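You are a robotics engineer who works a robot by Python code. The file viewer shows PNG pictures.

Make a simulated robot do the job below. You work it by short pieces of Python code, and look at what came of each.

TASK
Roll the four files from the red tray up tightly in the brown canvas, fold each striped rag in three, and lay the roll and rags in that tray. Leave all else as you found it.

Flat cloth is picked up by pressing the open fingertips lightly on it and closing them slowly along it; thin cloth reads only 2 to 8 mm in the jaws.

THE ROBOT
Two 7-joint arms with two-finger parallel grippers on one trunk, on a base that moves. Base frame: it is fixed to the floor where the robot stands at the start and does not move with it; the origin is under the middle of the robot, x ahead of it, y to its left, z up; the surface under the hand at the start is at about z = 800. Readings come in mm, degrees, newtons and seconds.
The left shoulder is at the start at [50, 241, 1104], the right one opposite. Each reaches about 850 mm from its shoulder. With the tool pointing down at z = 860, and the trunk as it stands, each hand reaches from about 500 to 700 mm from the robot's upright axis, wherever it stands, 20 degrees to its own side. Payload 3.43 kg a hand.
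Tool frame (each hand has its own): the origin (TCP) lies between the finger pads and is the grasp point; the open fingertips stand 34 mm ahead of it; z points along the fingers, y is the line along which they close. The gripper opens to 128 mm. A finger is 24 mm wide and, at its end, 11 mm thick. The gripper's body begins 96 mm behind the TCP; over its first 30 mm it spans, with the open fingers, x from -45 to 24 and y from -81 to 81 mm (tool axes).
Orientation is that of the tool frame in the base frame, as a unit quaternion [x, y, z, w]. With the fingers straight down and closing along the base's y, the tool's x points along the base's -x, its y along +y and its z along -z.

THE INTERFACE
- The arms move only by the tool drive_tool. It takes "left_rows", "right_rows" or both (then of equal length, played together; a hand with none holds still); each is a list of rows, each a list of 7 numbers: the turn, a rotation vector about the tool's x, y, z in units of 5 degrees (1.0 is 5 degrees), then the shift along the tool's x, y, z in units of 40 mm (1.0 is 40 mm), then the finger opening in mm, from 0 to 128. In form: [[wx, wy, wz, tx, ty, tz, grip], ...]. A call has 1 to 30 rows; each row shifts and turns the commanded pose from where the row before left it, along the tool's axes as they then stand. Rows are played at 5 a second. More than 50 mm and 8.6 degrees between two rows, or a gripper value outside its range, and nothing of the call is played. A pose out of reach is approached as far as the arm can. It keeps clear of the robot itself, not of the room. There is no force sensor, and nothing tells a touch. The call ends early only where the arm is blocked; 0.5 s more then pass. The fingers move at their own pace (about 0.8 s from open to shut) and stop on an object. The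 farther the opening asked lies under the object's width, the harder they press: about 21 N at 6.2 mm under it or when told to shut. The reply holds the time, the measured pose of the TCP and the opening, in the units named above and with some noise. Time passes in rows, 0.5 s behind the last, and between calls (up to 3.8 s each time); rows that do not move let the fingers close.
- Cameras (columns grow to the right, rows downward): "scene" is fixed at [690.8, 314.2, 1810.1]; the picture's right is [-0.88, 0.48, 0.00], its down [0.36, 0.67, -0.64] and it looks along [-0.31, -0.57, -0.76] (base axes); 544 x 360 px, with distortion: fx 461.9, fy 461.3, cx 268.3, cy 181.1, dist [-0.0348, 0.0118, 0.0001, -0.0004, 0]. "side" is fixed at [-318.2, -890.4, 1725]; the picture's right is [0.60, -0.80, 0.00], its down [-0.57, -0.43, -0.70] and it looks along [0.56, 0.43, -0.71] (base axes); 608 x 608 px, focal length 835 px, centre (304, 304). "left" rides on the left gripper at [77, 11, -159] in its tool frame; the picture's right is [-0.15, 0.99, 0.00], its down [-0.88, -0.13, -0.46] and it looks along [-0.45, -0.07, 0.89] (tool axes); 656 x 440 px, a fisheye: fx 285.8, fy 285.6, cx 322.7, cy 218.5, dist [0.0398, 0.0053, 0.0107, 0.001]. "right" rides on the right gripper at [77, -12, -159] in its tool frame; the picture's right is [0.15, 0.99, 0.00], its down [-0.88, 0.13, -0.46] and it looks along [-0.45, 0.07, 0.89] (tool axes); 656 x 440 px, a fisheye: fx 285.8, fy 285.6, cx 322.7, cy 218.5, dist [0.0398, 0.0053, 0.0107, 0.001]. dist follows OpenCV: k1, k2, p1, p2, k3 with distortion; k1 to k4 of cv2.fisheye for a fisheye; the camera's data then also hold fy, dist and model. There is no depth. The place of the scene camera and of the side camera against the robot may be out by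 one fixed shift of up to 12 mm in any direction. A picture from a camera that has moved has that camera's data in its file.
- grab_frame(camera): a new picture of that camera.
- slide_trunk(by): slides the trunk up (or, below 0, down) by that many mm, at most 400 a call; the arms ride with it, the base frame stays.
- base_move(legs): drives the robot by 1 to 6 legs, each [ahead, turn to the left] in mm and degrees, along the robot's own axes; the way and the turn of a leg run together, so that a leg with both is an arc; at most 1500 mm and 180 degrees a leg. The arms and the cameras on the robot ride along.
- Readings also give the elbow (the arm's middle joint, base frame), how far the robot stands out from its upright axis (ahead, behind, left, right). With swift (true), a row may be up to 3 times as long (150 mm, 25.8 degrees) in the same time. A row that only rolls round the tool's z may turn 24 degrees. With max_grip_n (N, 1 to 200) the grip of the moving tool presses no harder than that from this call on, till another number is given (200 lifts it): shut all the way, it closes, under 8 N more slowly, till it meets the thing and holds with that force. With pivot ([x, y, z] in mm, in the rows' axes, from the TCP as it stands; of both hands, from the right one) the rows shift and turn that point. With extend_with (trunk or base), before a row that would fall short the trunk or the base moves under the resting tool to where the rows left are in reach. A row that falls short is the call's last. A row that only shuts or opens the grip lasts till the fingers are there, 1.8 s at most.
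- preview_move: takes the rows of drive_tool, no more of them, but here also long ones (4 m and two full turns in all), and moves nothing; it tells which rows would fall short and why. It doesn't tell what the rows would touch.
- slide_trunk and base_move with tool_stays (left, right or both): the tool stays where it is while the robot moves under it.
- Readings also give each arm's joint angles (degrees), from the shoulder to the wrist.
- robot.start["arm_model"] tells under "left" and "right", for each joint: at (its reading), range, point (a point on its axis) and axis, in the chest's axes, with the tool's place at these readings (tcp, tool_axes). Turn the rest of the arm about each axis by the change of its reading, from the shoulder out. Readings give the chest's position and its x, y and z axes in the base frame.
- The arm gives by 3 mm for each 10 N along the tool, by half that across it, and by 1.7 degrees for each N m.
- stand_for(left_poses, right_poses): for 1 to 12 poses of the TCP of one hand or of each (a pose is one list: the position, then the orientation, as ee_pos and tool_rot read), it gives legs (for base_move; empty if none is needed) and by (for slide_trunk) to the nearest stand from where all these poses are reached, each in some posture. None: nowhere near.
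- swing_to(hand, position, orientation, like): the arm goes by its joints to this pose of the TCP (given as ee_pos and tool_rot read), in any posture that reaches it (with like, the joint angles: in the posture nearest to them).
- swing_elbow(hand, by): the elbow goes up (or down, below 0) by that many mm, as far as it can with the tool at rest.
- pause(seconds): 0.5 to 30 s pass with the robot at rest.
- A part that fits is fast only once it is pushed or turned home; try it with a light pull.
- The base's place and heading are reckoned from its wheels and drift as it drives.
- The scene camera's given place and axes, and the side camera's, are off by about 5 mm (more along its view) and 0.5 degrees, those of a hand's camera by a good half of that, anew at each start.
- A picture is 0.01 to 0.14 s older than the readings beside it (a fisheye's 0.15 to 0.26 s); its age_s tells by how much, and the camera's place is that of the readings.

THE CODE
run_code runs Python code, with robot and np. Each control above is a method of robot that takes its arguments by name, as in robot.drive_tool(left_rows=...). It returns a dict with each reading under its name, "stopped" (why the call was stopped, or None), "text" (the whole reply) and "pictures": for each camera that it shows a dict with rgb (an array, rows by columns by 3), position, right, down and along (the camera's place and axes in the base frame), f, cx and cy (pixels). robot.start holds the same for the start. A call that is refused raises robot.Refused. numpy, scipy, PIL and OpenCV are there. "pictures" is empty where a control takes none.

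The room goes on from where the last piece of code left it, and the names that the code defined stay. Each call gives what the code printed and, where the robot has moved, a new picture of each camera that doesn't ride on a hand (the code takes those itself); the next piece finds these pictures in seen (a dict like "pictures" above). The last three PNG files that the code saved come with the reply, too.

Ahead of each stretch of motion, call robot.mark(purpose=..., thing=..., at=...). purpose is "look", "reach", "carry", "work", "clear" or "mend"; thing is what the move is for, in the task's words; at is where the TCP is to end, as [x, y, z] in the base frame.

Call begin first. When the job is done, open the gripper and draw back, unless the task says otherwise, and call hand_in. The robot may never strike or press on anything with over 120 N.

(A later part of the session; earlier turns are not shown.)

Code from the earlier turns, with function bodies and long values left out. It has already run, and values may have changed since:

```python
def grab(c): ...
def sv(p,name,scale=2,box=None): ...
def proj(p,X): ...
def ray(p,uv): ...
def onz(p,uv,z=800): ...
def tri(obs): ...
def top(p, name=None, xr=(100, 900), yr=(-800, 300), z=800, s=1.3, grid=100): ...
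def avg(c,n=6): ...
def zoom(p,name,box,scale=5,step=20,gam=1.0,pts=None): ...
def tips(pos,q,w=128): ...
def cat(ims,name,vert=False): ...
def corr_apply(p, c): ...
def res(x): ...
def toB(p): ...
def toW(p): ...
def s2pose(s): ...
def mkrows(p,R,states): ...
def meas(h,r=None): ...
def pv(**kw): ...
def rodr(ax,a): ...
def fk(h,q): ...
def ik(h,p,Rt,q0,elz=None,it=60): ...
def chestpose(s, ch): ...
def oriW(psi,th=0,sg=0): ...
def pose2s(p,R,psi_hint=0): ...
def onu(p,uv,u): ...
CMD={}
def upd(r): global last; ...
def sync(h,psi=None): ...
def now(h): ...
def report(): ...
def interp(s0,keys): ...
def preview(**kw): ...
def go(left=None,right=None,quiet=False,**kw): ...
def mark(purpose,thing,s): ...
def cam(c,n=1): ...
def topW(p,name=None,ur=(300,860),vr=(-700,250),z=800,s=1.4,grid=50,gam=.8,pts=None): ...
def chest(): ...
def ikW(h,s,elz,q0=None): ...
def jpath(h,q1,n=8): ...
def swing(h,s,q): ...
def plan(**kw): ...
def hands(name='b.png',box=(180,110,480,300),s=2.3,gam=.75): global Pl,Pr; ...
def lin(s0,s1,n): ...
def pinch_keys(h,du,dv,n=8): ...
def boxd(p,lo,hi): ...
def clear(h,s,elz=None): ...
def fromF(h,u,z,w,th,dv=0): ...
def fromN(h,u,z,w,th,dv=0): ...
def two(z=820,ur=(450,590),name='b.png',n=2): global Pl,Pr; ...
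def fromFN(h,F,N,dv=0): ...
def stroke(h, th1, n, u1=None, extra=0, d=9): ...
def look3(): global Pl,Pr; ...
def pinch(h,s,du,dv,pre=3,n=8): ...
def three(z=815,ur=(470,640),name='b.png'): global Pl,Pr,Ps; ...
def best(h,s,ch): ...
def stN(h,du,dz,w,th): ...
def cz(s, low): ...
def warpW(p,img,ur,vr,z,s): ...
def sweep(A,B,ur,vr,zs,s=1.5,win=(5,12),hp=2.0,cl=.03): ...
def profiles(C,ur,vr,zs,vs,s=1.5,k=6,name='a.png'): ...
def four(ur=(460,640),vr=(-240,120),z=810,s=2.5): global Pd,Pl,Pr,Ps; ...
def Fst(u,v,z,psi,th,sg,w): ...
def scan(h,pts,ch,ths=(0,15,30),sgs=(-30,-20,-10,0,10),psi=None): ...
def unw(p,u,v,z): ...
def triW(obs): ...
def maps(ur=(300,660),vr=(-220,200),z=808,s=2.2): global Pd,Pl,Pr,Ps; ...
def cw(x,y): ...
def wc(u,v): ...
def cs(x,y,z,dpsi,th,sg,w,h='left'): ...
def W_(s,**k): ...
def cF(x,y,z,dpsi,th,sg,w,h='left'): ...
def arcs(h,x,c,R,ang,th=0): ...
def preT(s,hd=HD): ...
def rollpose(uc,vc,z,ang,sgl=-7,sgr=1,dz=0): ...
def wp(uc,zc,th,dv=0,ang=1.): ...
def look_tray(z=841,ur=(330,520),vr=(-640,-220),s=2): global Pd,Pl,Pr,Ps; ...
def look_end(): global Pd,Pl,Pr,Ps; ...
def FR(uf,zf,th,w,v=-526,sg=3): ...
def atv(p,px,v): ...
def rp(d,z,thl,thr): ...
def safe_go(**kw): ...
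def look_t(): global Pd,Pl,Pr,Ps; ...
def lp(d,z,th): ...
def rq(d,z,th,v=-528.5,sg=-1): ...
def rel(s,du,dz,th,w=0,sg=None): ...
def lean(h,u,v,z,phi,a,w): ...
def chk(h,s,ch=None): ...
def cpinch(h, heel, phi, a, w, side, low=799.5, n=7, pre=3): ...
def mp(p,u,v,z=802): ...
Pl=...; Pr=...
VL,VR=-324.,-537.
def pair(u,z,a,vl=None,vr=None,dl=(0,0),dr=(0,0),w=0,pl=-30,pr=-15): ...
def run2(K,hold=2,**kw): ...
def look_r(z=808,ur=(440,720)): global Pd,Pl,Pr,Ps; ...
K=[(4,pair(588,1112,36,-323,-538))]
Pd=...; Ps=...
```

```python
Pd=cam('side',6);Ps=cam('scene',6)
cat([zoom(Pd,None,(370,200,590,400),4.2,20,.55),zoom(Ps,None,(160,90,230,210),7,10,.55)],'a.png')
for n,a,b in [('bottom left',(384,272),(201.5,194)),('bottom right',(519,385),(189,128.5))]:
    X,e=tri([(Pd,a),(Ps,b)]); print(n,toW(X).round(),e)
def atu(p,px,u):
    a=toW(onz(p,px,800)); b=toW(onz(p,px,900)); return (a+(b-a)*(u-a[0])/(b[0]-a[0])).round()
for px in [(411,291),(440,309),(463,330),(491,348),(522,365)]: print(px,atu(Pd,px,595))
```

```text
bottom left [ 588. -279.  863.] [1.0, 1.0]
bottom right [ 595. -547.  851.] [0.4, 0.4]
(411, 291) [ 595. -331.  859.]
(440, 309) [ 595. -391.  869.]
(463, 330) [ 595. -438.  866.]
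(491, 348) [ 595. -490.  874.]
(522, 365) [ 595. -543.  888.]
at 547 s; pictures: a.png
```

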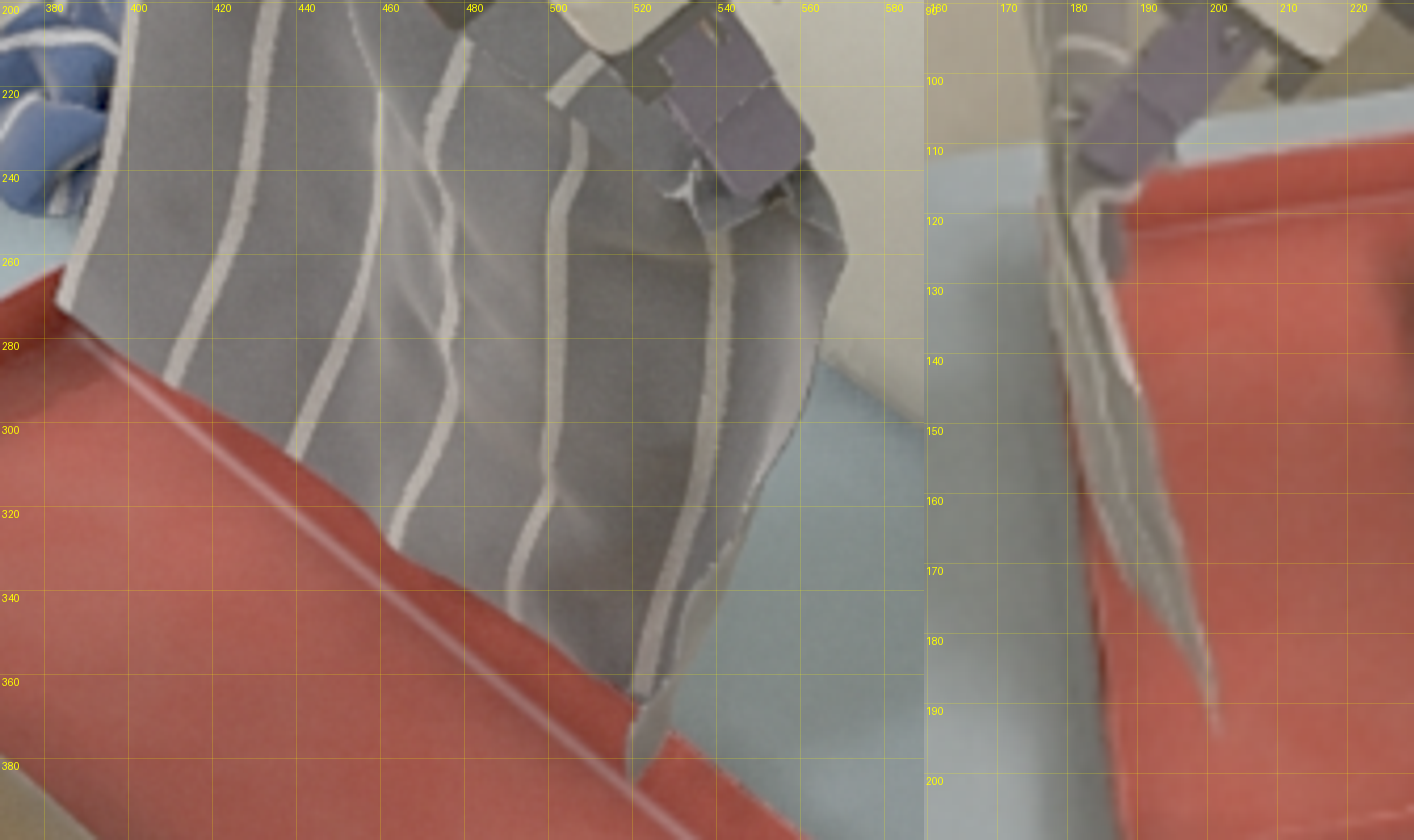

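```python
K=[(3,pair(640,1106,41,-323,-538)),(3,pair(645,1072,40,-323,-538)),(3,pair(590,1055,34,-323,-538)),(3,pair(545,1025,29,-323,-538)),(3,pair(512,992,26,-323,-538)),(2,pair(500,977,25,-323,-538))]
mark('work','grey striped rag, lay the first third in the tray',K[-1][1][1])
if run2(K,3): look_r(808)
```

```text
left now [ 499.4 -322.1  976.8  332.5   22.1  -12.1    3.2] err [-0.6  0.9 -0.2  0.2  0.1  0.1  3.2] q [ 101   -6  -82   70 -106   93   71] el [ 451.   25. 1166.]
right now [ 500.5 -537.4  977.   -13.7   24.1   -6.3    2.2] err [ 0.5  0.6  0.  -0.  -0.2 -0.   2.2] q [102  48 -86  78 -94  80  21] el [  99. -520. 1149.]
t 551.0 stopped None chest z 1102.3
at 551 s; pictures: scene, side, a.png, b.png
```

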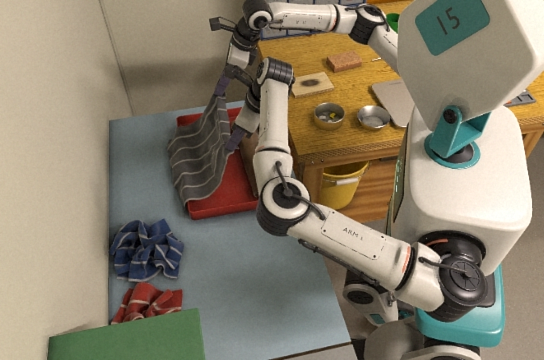

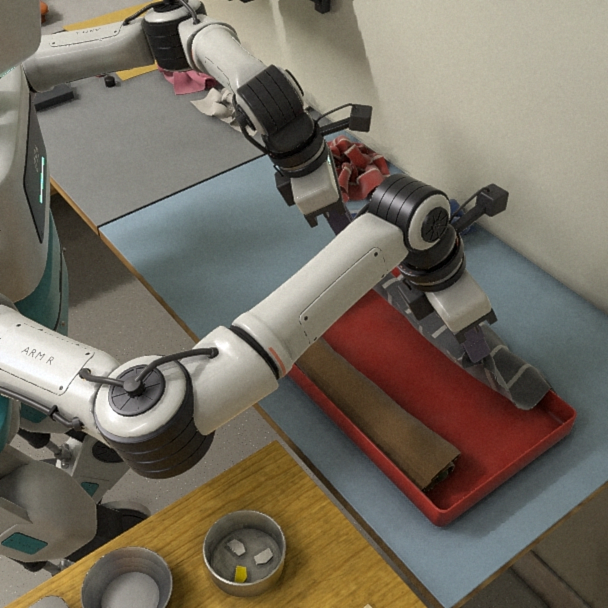

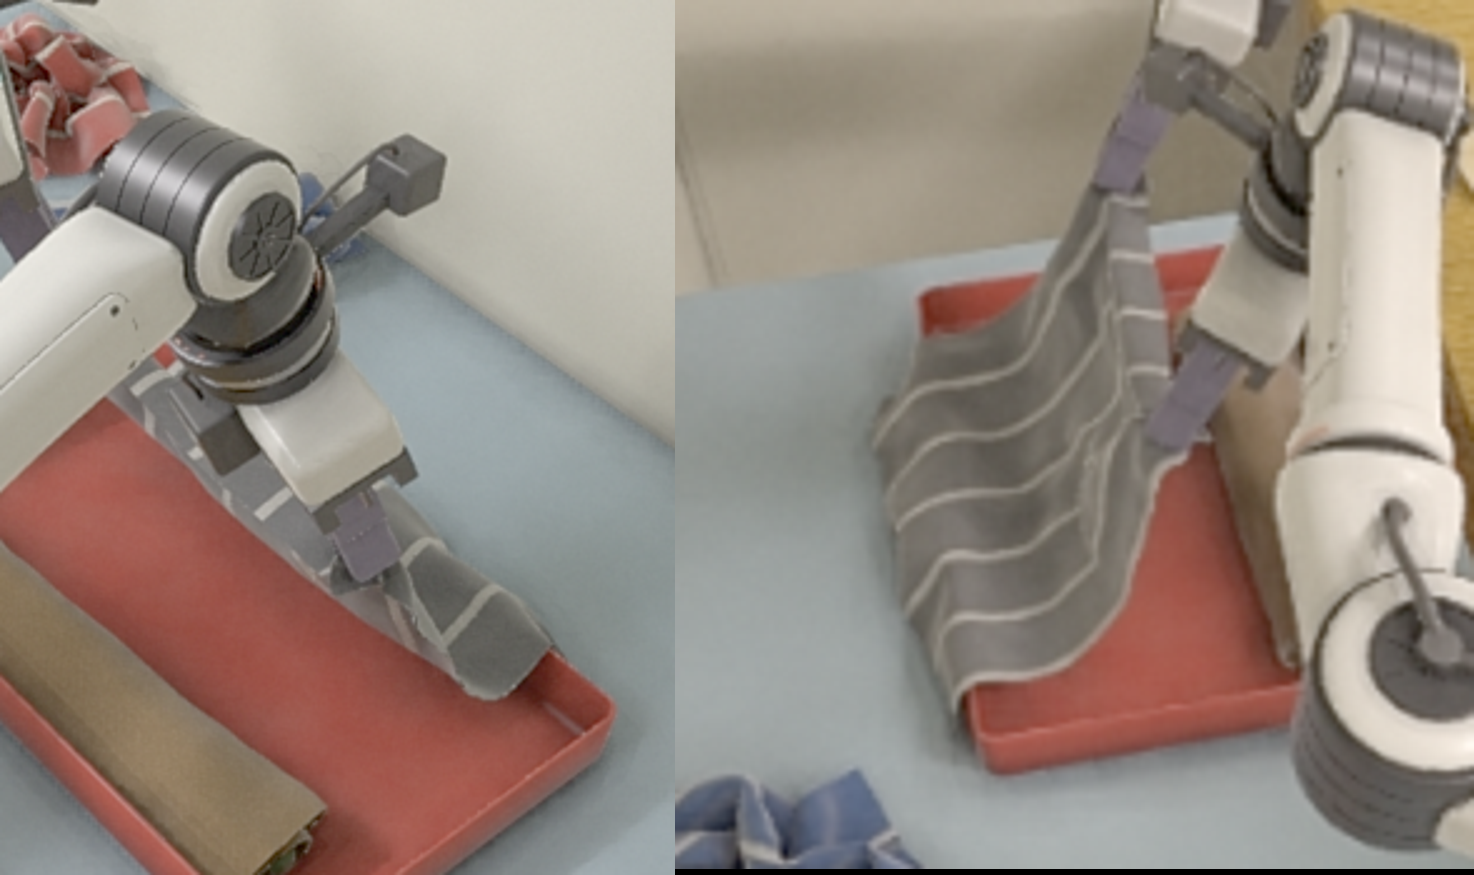

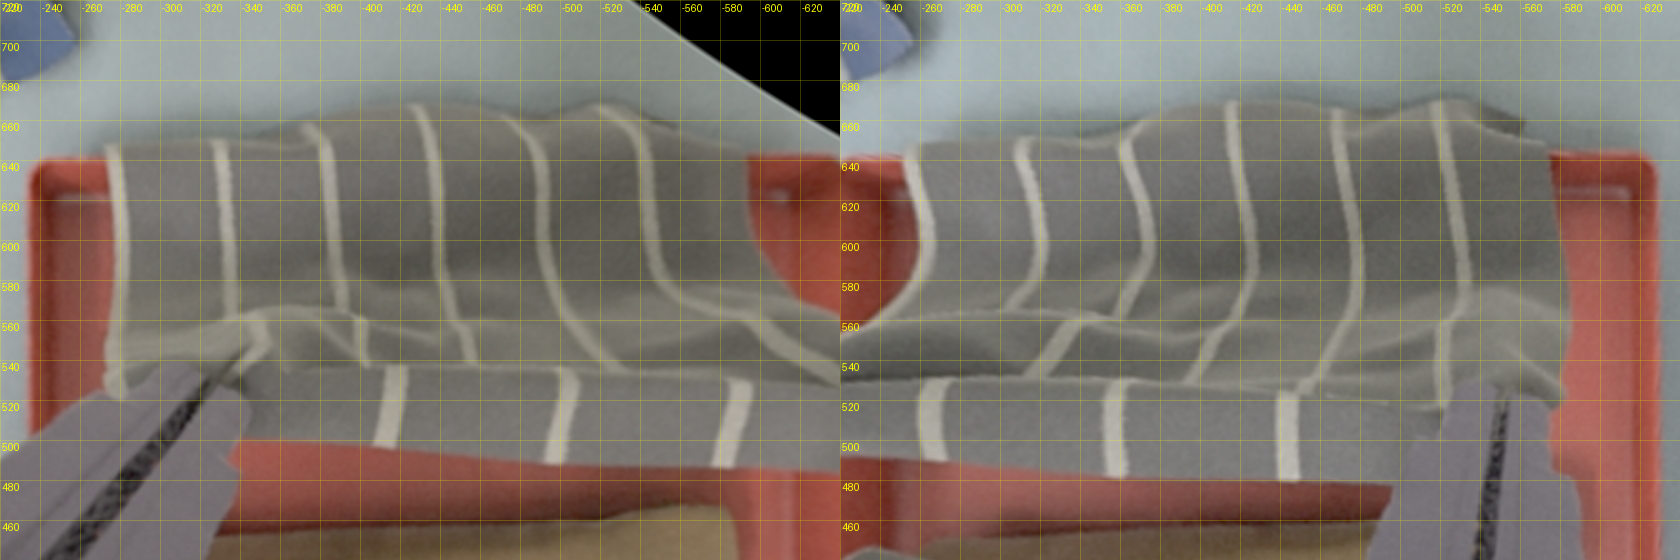

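```python
K=[(2,pair(475,950,23,-324,-539)),(3,pair(435,918,20,-325,-540)),(3,pair(402,904,17,-326,-541))]
if run2(K,3): look_r(808)
```

```text
left now [ 401.9 -325.2  903.5  331.4   14.6   -8.4    3.2] err [-0.1  0.8 -0.5  0.3 -0.2  0.   3.2] q [  95  -13  -84   74 -103   94   82] el [ 434.   -4. 1130.]
right now [ 402.4 -540.2  904.2  -14.2   16.1   -4.5    2.2] err [ 0.4  0.8  0.2  0.2 -0.4 -0.2  2.2] q [ 96  61 -88  94 -93  82  22] el [  31. -538. 1122.]
t 553.3 stopped None chest z 1102.3
at 553 s; pictures: scene, side, a.png, b.png
```

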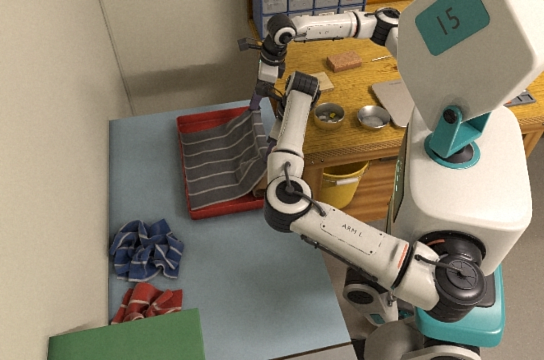

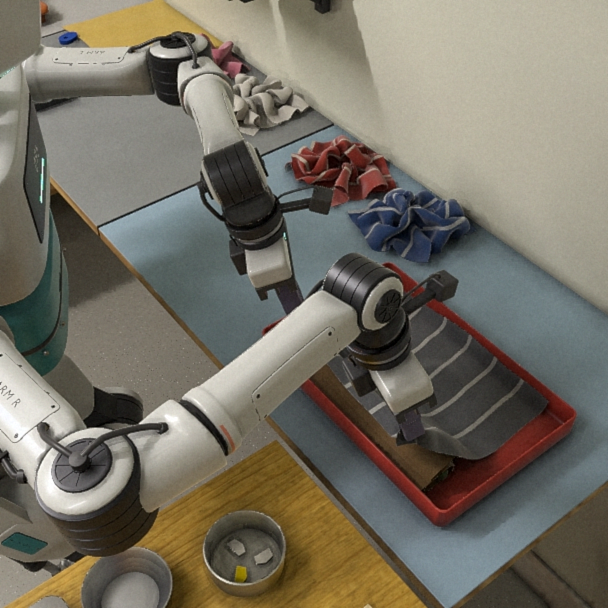

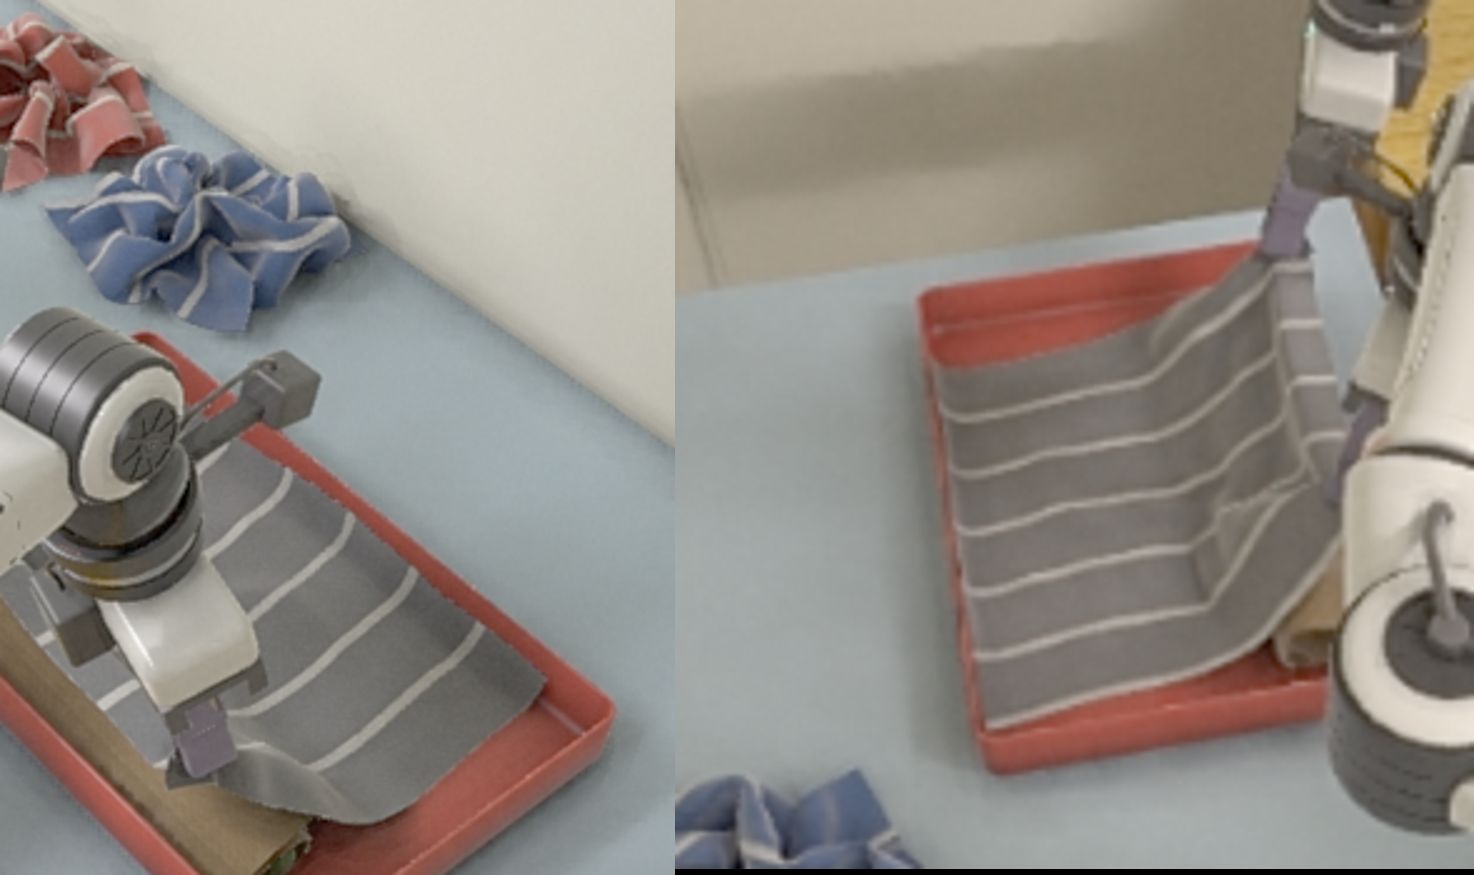

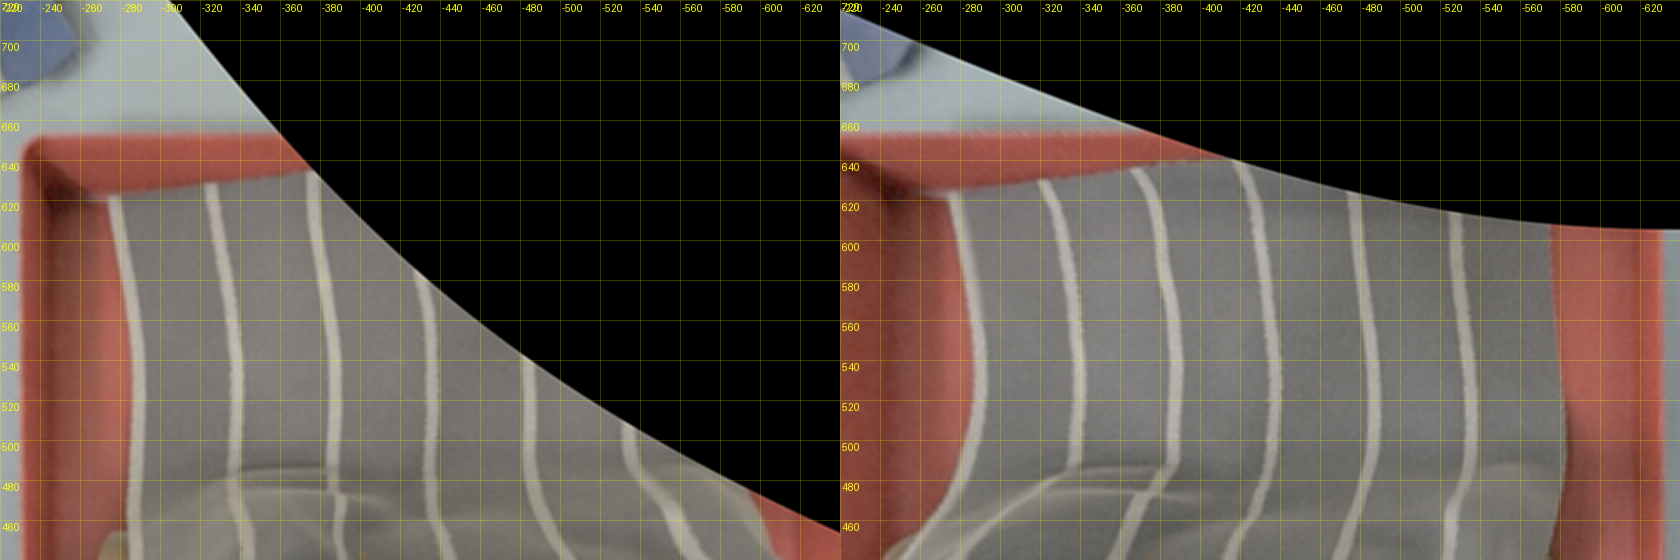

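```python
def G(u,z,a,**k):
    t=np.radians(a); return pair(u-12*np.cos(t),z-12*np.sin(t),a,-326,-540,**k)
K=[(3,G(415,940,18))]
run2(K,1)
Pl=cam('left',3);Pr=cam('right',3);Pd=cam('side',6);Ps=cam('scene',6)
cat([topW(p,None,ur=(460,660),vr=(-640,-220),z=807,s=2,grid=20,gam=.55) for p in(Pl,Pd)],'b.png',False)
```

```text
left now [ 404.3 -324.9  936.4  331.2   15.8   -8.8    3.2] err [ 0.7  1.1  0.1 -0.   0.1  0.1  3.2] q [  98  -13  -82   74 -102   96   81] el [ 431.   -3. 1148.]
right now [ 404.1 -539.1  937.   -14.    17.6   -4.8    2.2] err [ 0.5  0.9  0.7  0.3  0.2 -0.2  2.2] q [ 99  61 -86  94 -92  85  22] el [  30. -539. 1130.]
t 554.4 stopped None chest z 1102.3
at 555 s; pictures: scene, side, b.png
```

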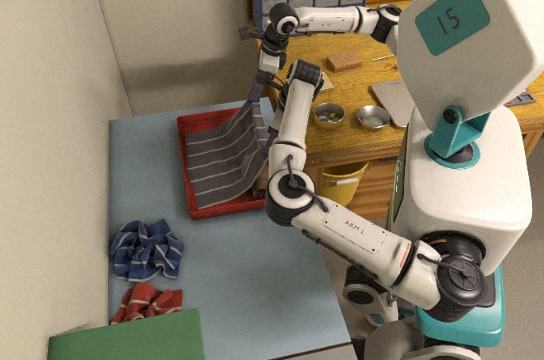

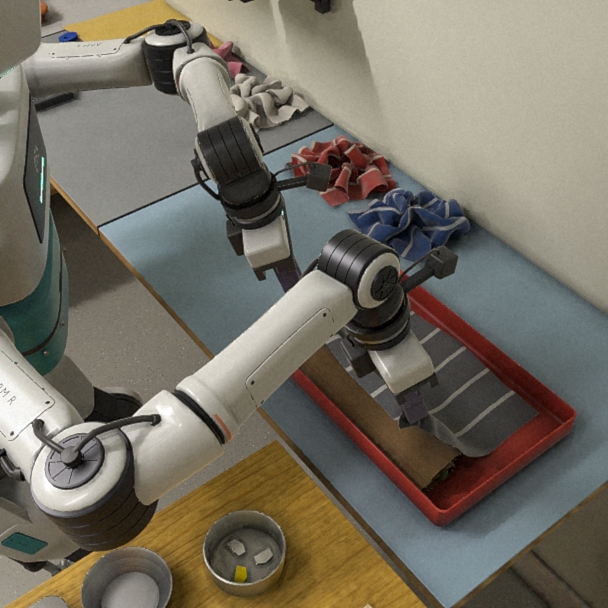

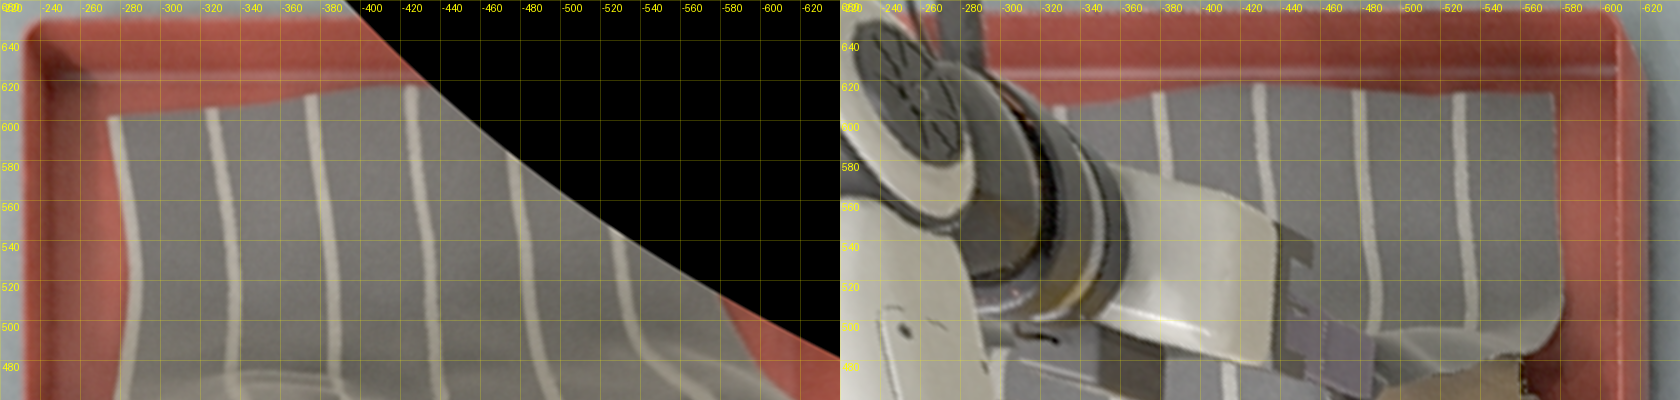

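```python
print(CMD)
report()
look_r(805,(380,660))
```

```text
{'left': array([ 403.587, -326.   ,  936.292,  331.229,   15.716,   -8.888,    0.   ]), 'right': array([ 403.587, -540.   ,  936.292,  -14.297,   17.424,   -4.587,    0.   ])}
left now [ 404.3 -324.9  936.4  331.2   15.8   -8.8    3.2] err [ 0.7  1.1  0.1 -0.   0.1  0.1  3.2] q [  98  -13  -82   74 -102   96   81] el [ 431.   -3. 1148.]
right now [ 404.1 -539.1  937.   -14.    17.6   -4.8    2.2] err [ 0.5  0.9  0.7  0.3  0.2 -0.2  2.2] q [ 99  61 -86  94 -92  85  22] el [  30. -539. 1130.]
t 554.4 stopped None chest z 1102.3
at 555 s; pictures: a.png, b.png
```

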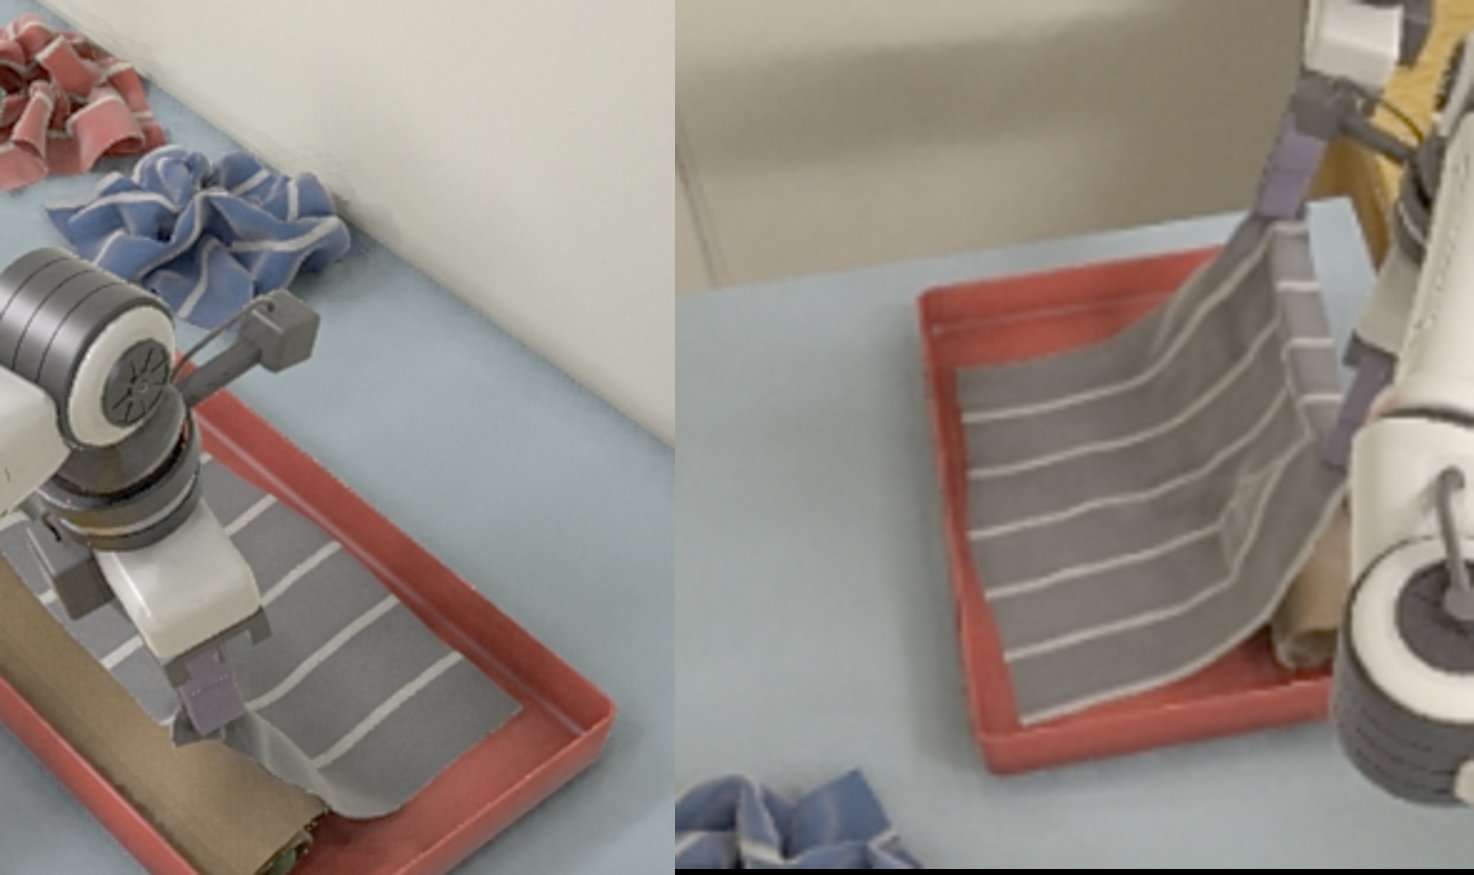

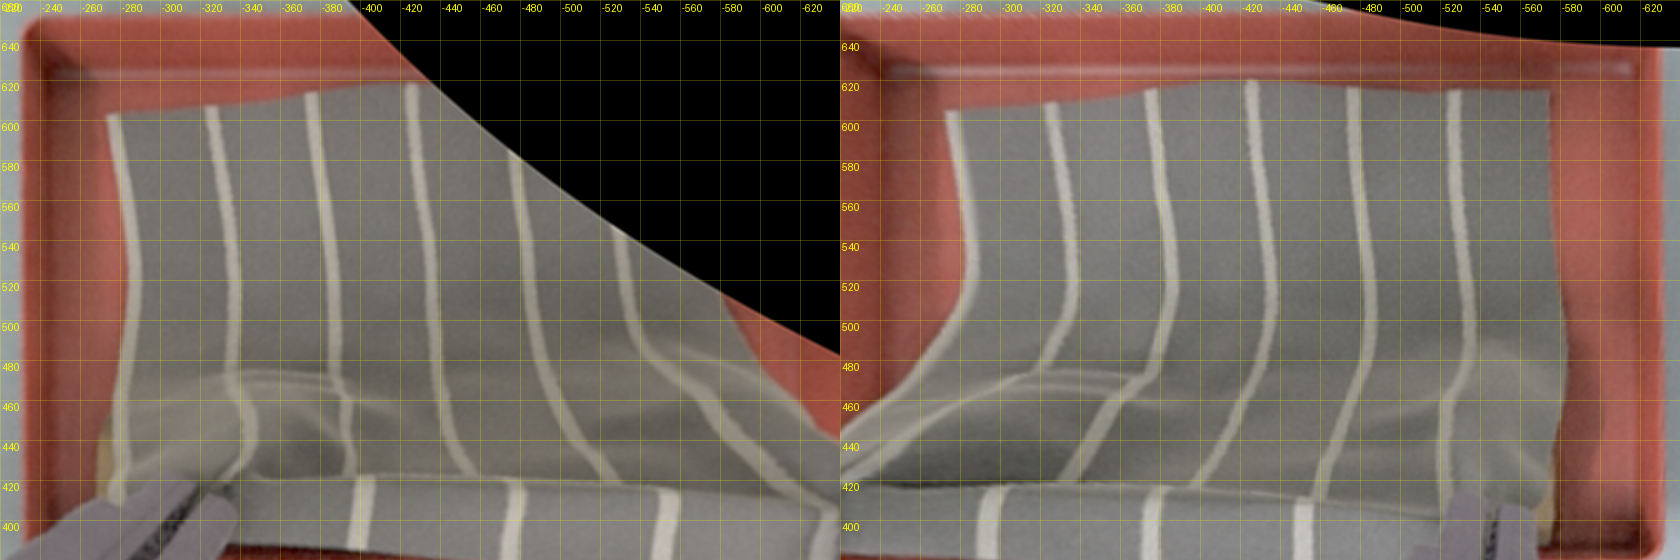

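```python
K=[(4,G(473,973,22)),(3,G(519,973,25)),(3,G(564,938,27)),(4,G(604,897,28))]
for n,k in K: print([round(x) for x in k[0][:3]],chk('left',k[0]),chk('right',k[1]))
mark('work','fold the grey striped rag in three',K[-1][1][1])
if run2(K): look_r(815,(440,700))
```

```text
[462, -326, 969] (14, 0.0, 2, 60, [101, -9, -81, 71, -104, 94, 74]) (36, 0.0, 6, 60, [108, 53, -95, 84, -88, 79, 21])
[508, -326, 968] (17, 0.0, 2, 60, [101, -6, -83, 69, -105, 90, 70]) (40, 0.0, 6, 60, [106, 47, -95, 77, -90, 75, 20])
[553, -326, 933] (19, 0.0, 2, 60, [101, -4, -93, 66, -103, 80, 68]) (44, 0.0, 3, 60, [105, 40, -103, 69, -87, 65, 19])
[593, -326, 891] (20, 0.0, 2, 20, [94, -3, -91, 62, -111, 77, 63]) (51, 0.0, 6, 20, [95, 33, -94, 59, -94, 64, 16])
left now [ 593.6 -324.6  891.4  332.9   24.6  -13.8    3.2] err [ 0.2  1.4  0.  -0.1 -0.1 -0.2  3.2] q [  93   -3  -89   62 -113   79   62] el [ 467.   39. 1117.]
right now [ 593.8 -539.   891.2  -13.1   27.3   -6.8    2.2] err [ 0.4  1.  -0.2  0.2  0.1  0.1  2.2] q [ 92  33 -87  59 -98  67  16] el [ 172. -487. 1110.]
t 557.8 stopped None chest z 1102.2
at 558 s; pictures: scene, side, a.png, b.png
```

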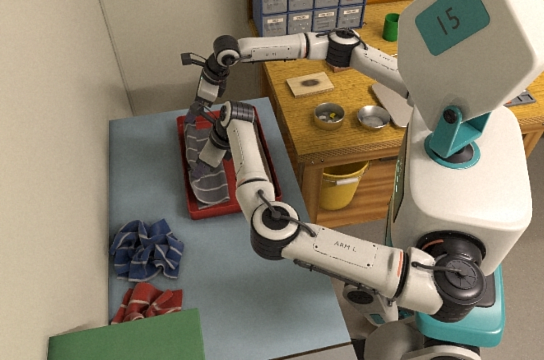

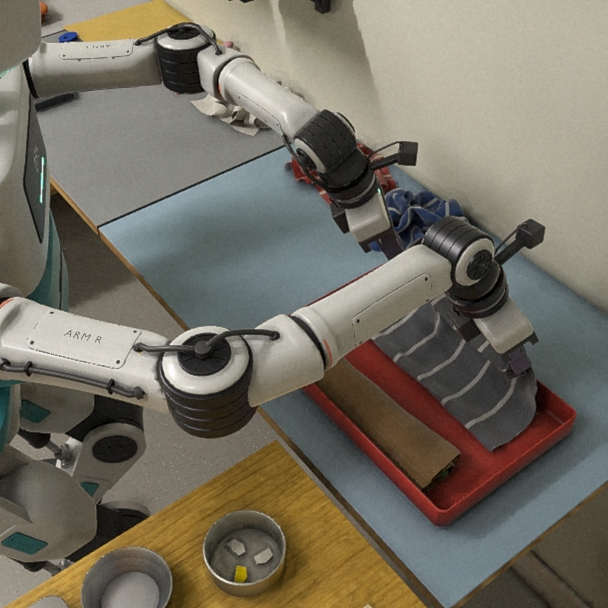

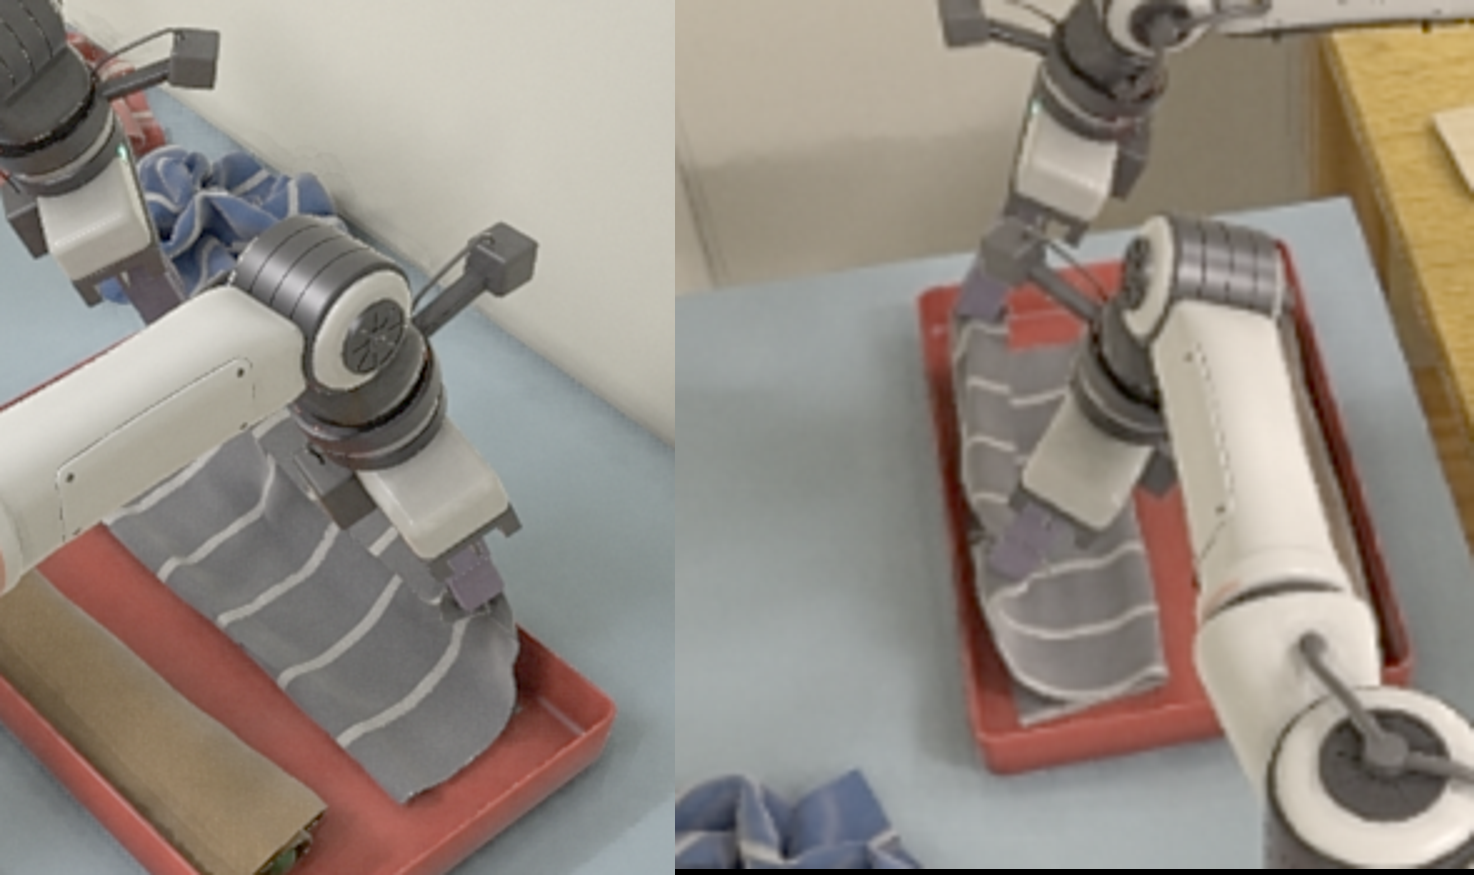

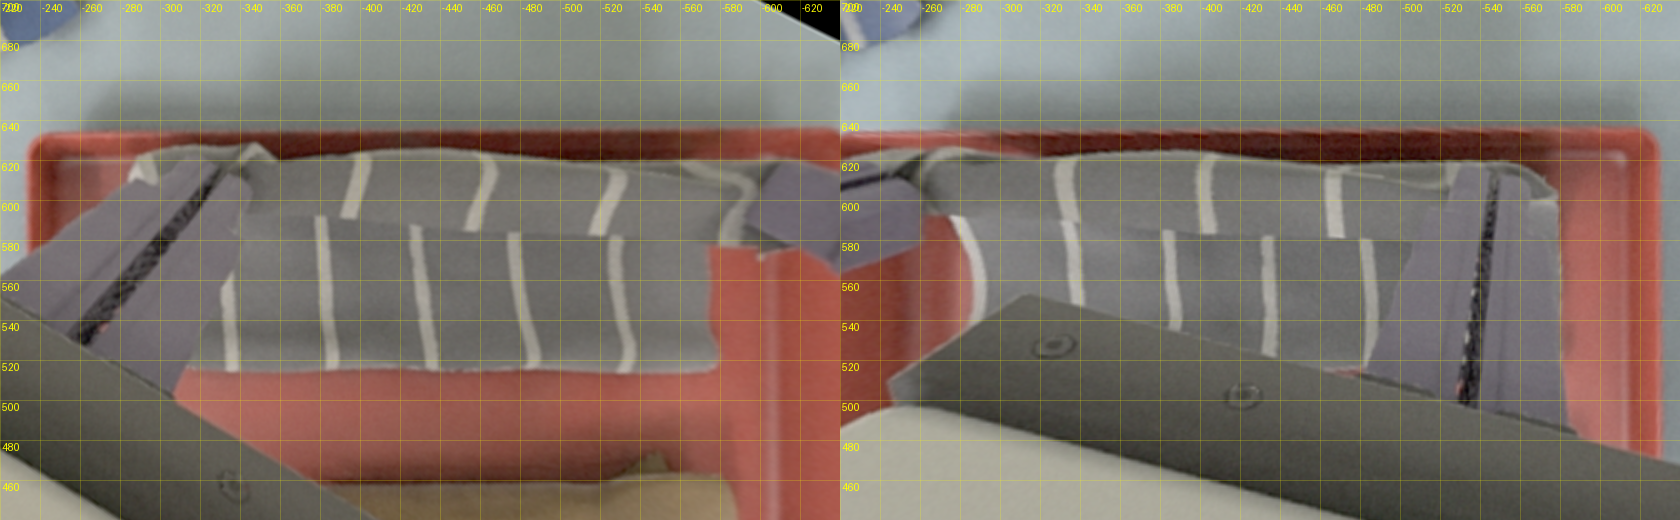

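```python
K=[(2,G(595,868,27)),(3,G(570,838,23)),(2,G(553,828,20))]
for n,k in K: print([round(x) for x in k[0][:3]],chk('left',k[0]),chk('right',k[1]))
mark('work','fold the grey striped rag in three',K[-1][1][1])
if run2(K): look_r(815,(440,700))
```

```text
[584, -326, 863] (19, 0.0, 2, 20, [94, -4, -97, 62, -107, 73, 66]) (47, 0.0, 6, -20, [85, 34, -80, 61, -104, 68, 16])
[559, -326, 833] (18, 0.0, 2, -20, [86, -5, -88, 61, -115, 79, 64]) (47, 0.0, 6, -20, [85, 36, -85, 63, -101, 68, 17])
[542, -326, 824] (16, 0.0, 2, -20, [86, -7, -89, 60, -112, 80, 64]) (45, 0.0, 6, -20, [85, 37, -86, 63, -99, 70, 16])
left now [ 541.5 -324.7  823.9  331.7   17.2   -9.7    3.2] err [-0.2  1.3 -0.   0.2 -0.3  0.2  3.2] q [  87   -7  -90   60 -110   80   64] el [ 455.   21. 1086.]
right now [ 542.2 -539.9  823.5  -14.1   19.5   -5.3    2.2] err [ 0.5  0.1 -0.4  0.1  0.1 -0.2  2.2] q [ 87  37 -89  64 -98  69  17] el [ 152. -498. 1088.]
t 559.7 stopped None chest z 1102.2
at 560 s; pictures: scene, side, a.png, b.png
```

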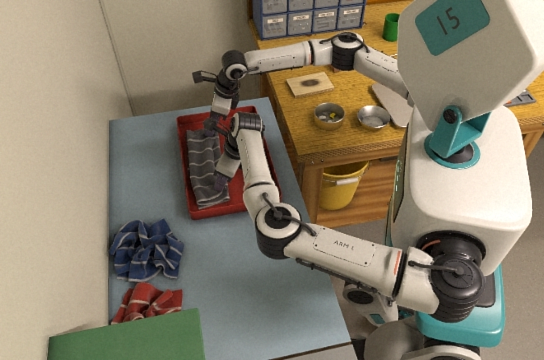

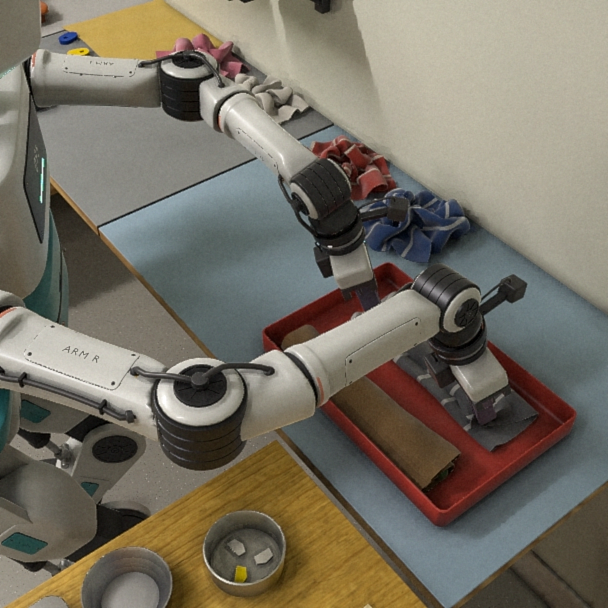

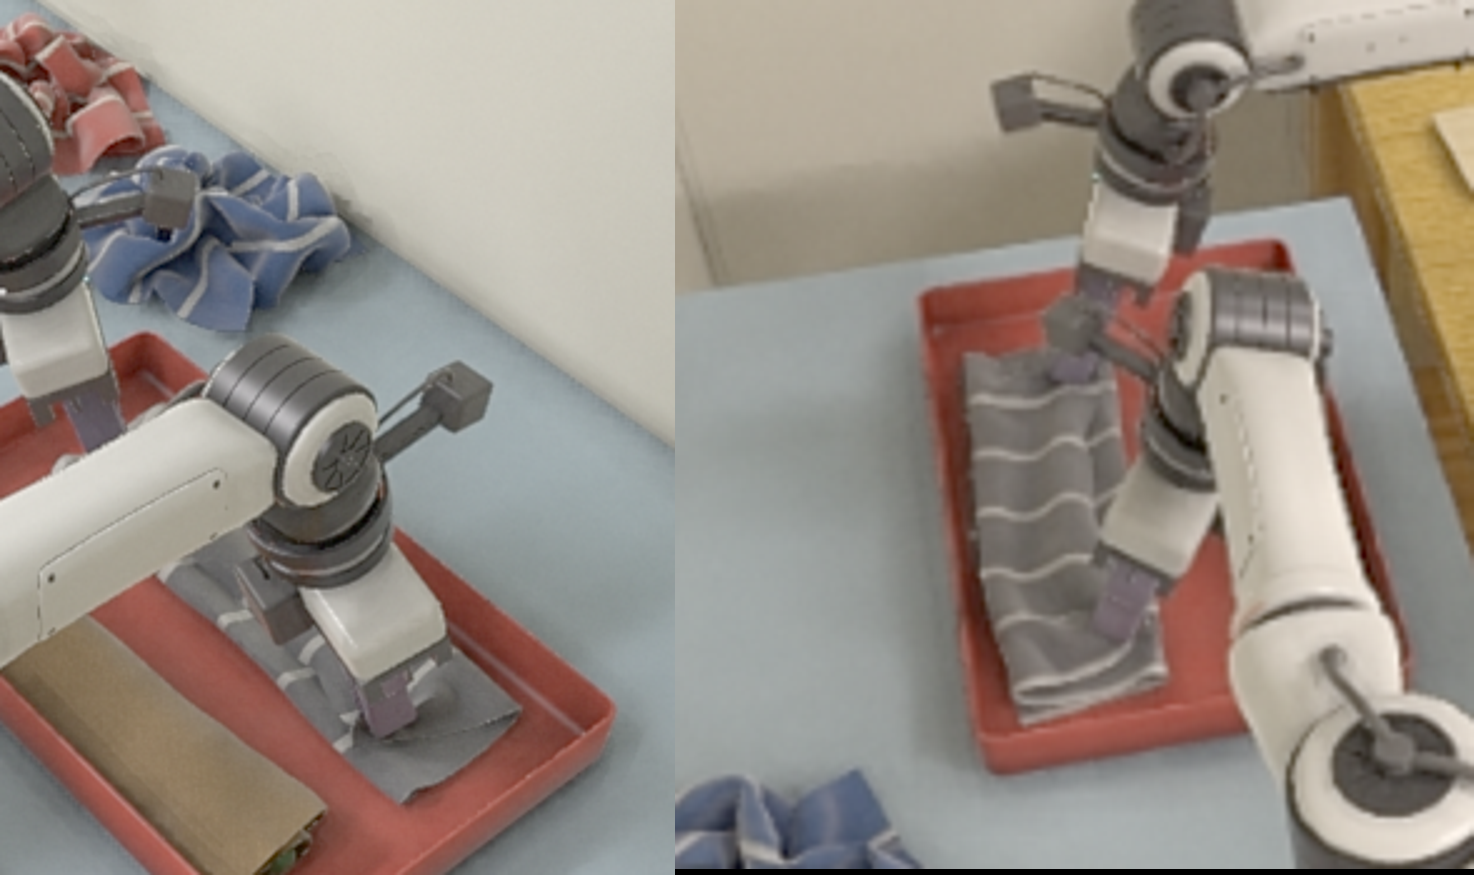

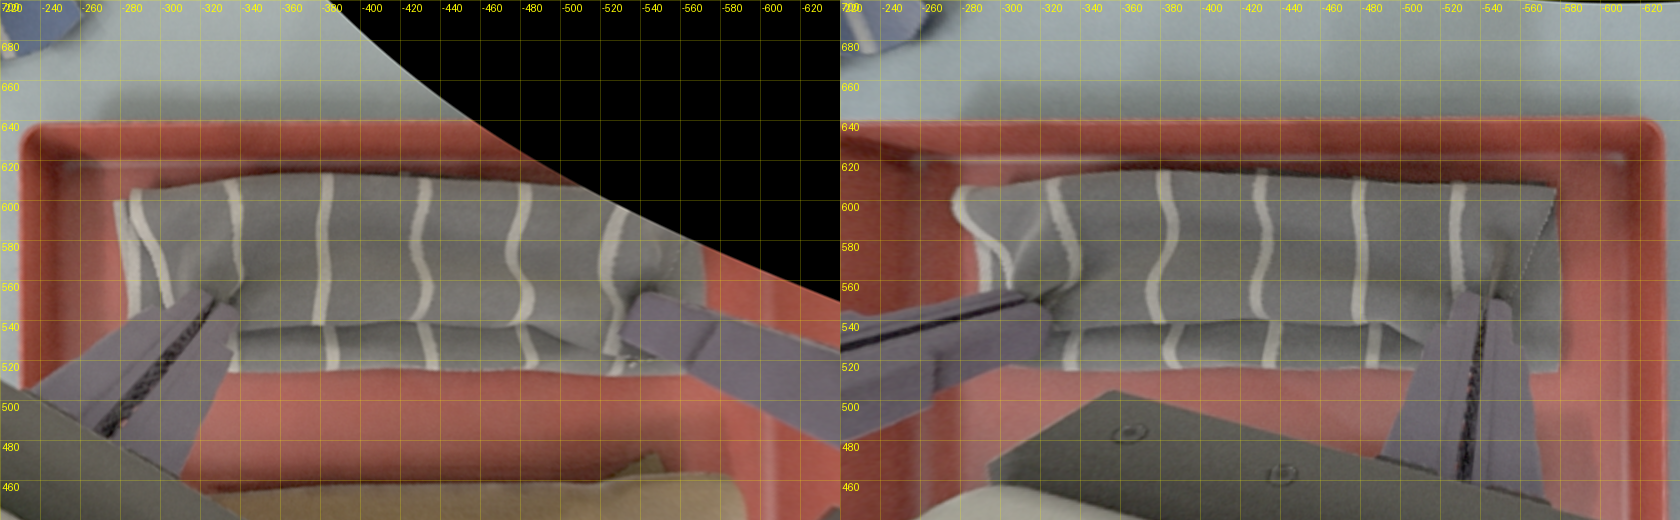

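```python
K=[(2,G(540,822,18))]
for n,k in K: print([round(x) for x in k[0][:3]],chk('left',k[0]),chk('right',k[1]))
mark('work','fold the grey striped rag in three',K[-1][1][1])
if run2(K): look_r(815,(440,700))
cat([zoom(Pl,None,(130,60,520,400),2.2,0,.55),zoom(Pr,None,(130,60,520,400),2.2,0,.55)],'c.png')
```

```text
[529, -326, 818] (15, 0.0, 2, -20, [86, -8, -90, 59, -110, 80, 64]) (44, 0.0, 6, -20, [85, 38, -87, 64, -98, 71, 16])
left now [ 528.4 -324.5  818.3  331.6   15.7   -9.1    3.2] err [-0.2  1.5 -0.   0.4  0.  -0.2  3.2] q [  86   -7  -90   60 -110   81   65] el [ 452.   18. 1083.]
right now [ 529.3 -539.3  817.7  -14.2   17.2   -4.7    2.2] err [ 0.8  0.7 -0.6  0.1 -0.2 -0.1  2.2] q [ 87  38 -89  64 -97  70  16] el [ 150. -500. 1088.]
t 560.6 stopped None chest z 1102.2
at 561 s; pictures: scene, side, a.png, b.png, c.png
```

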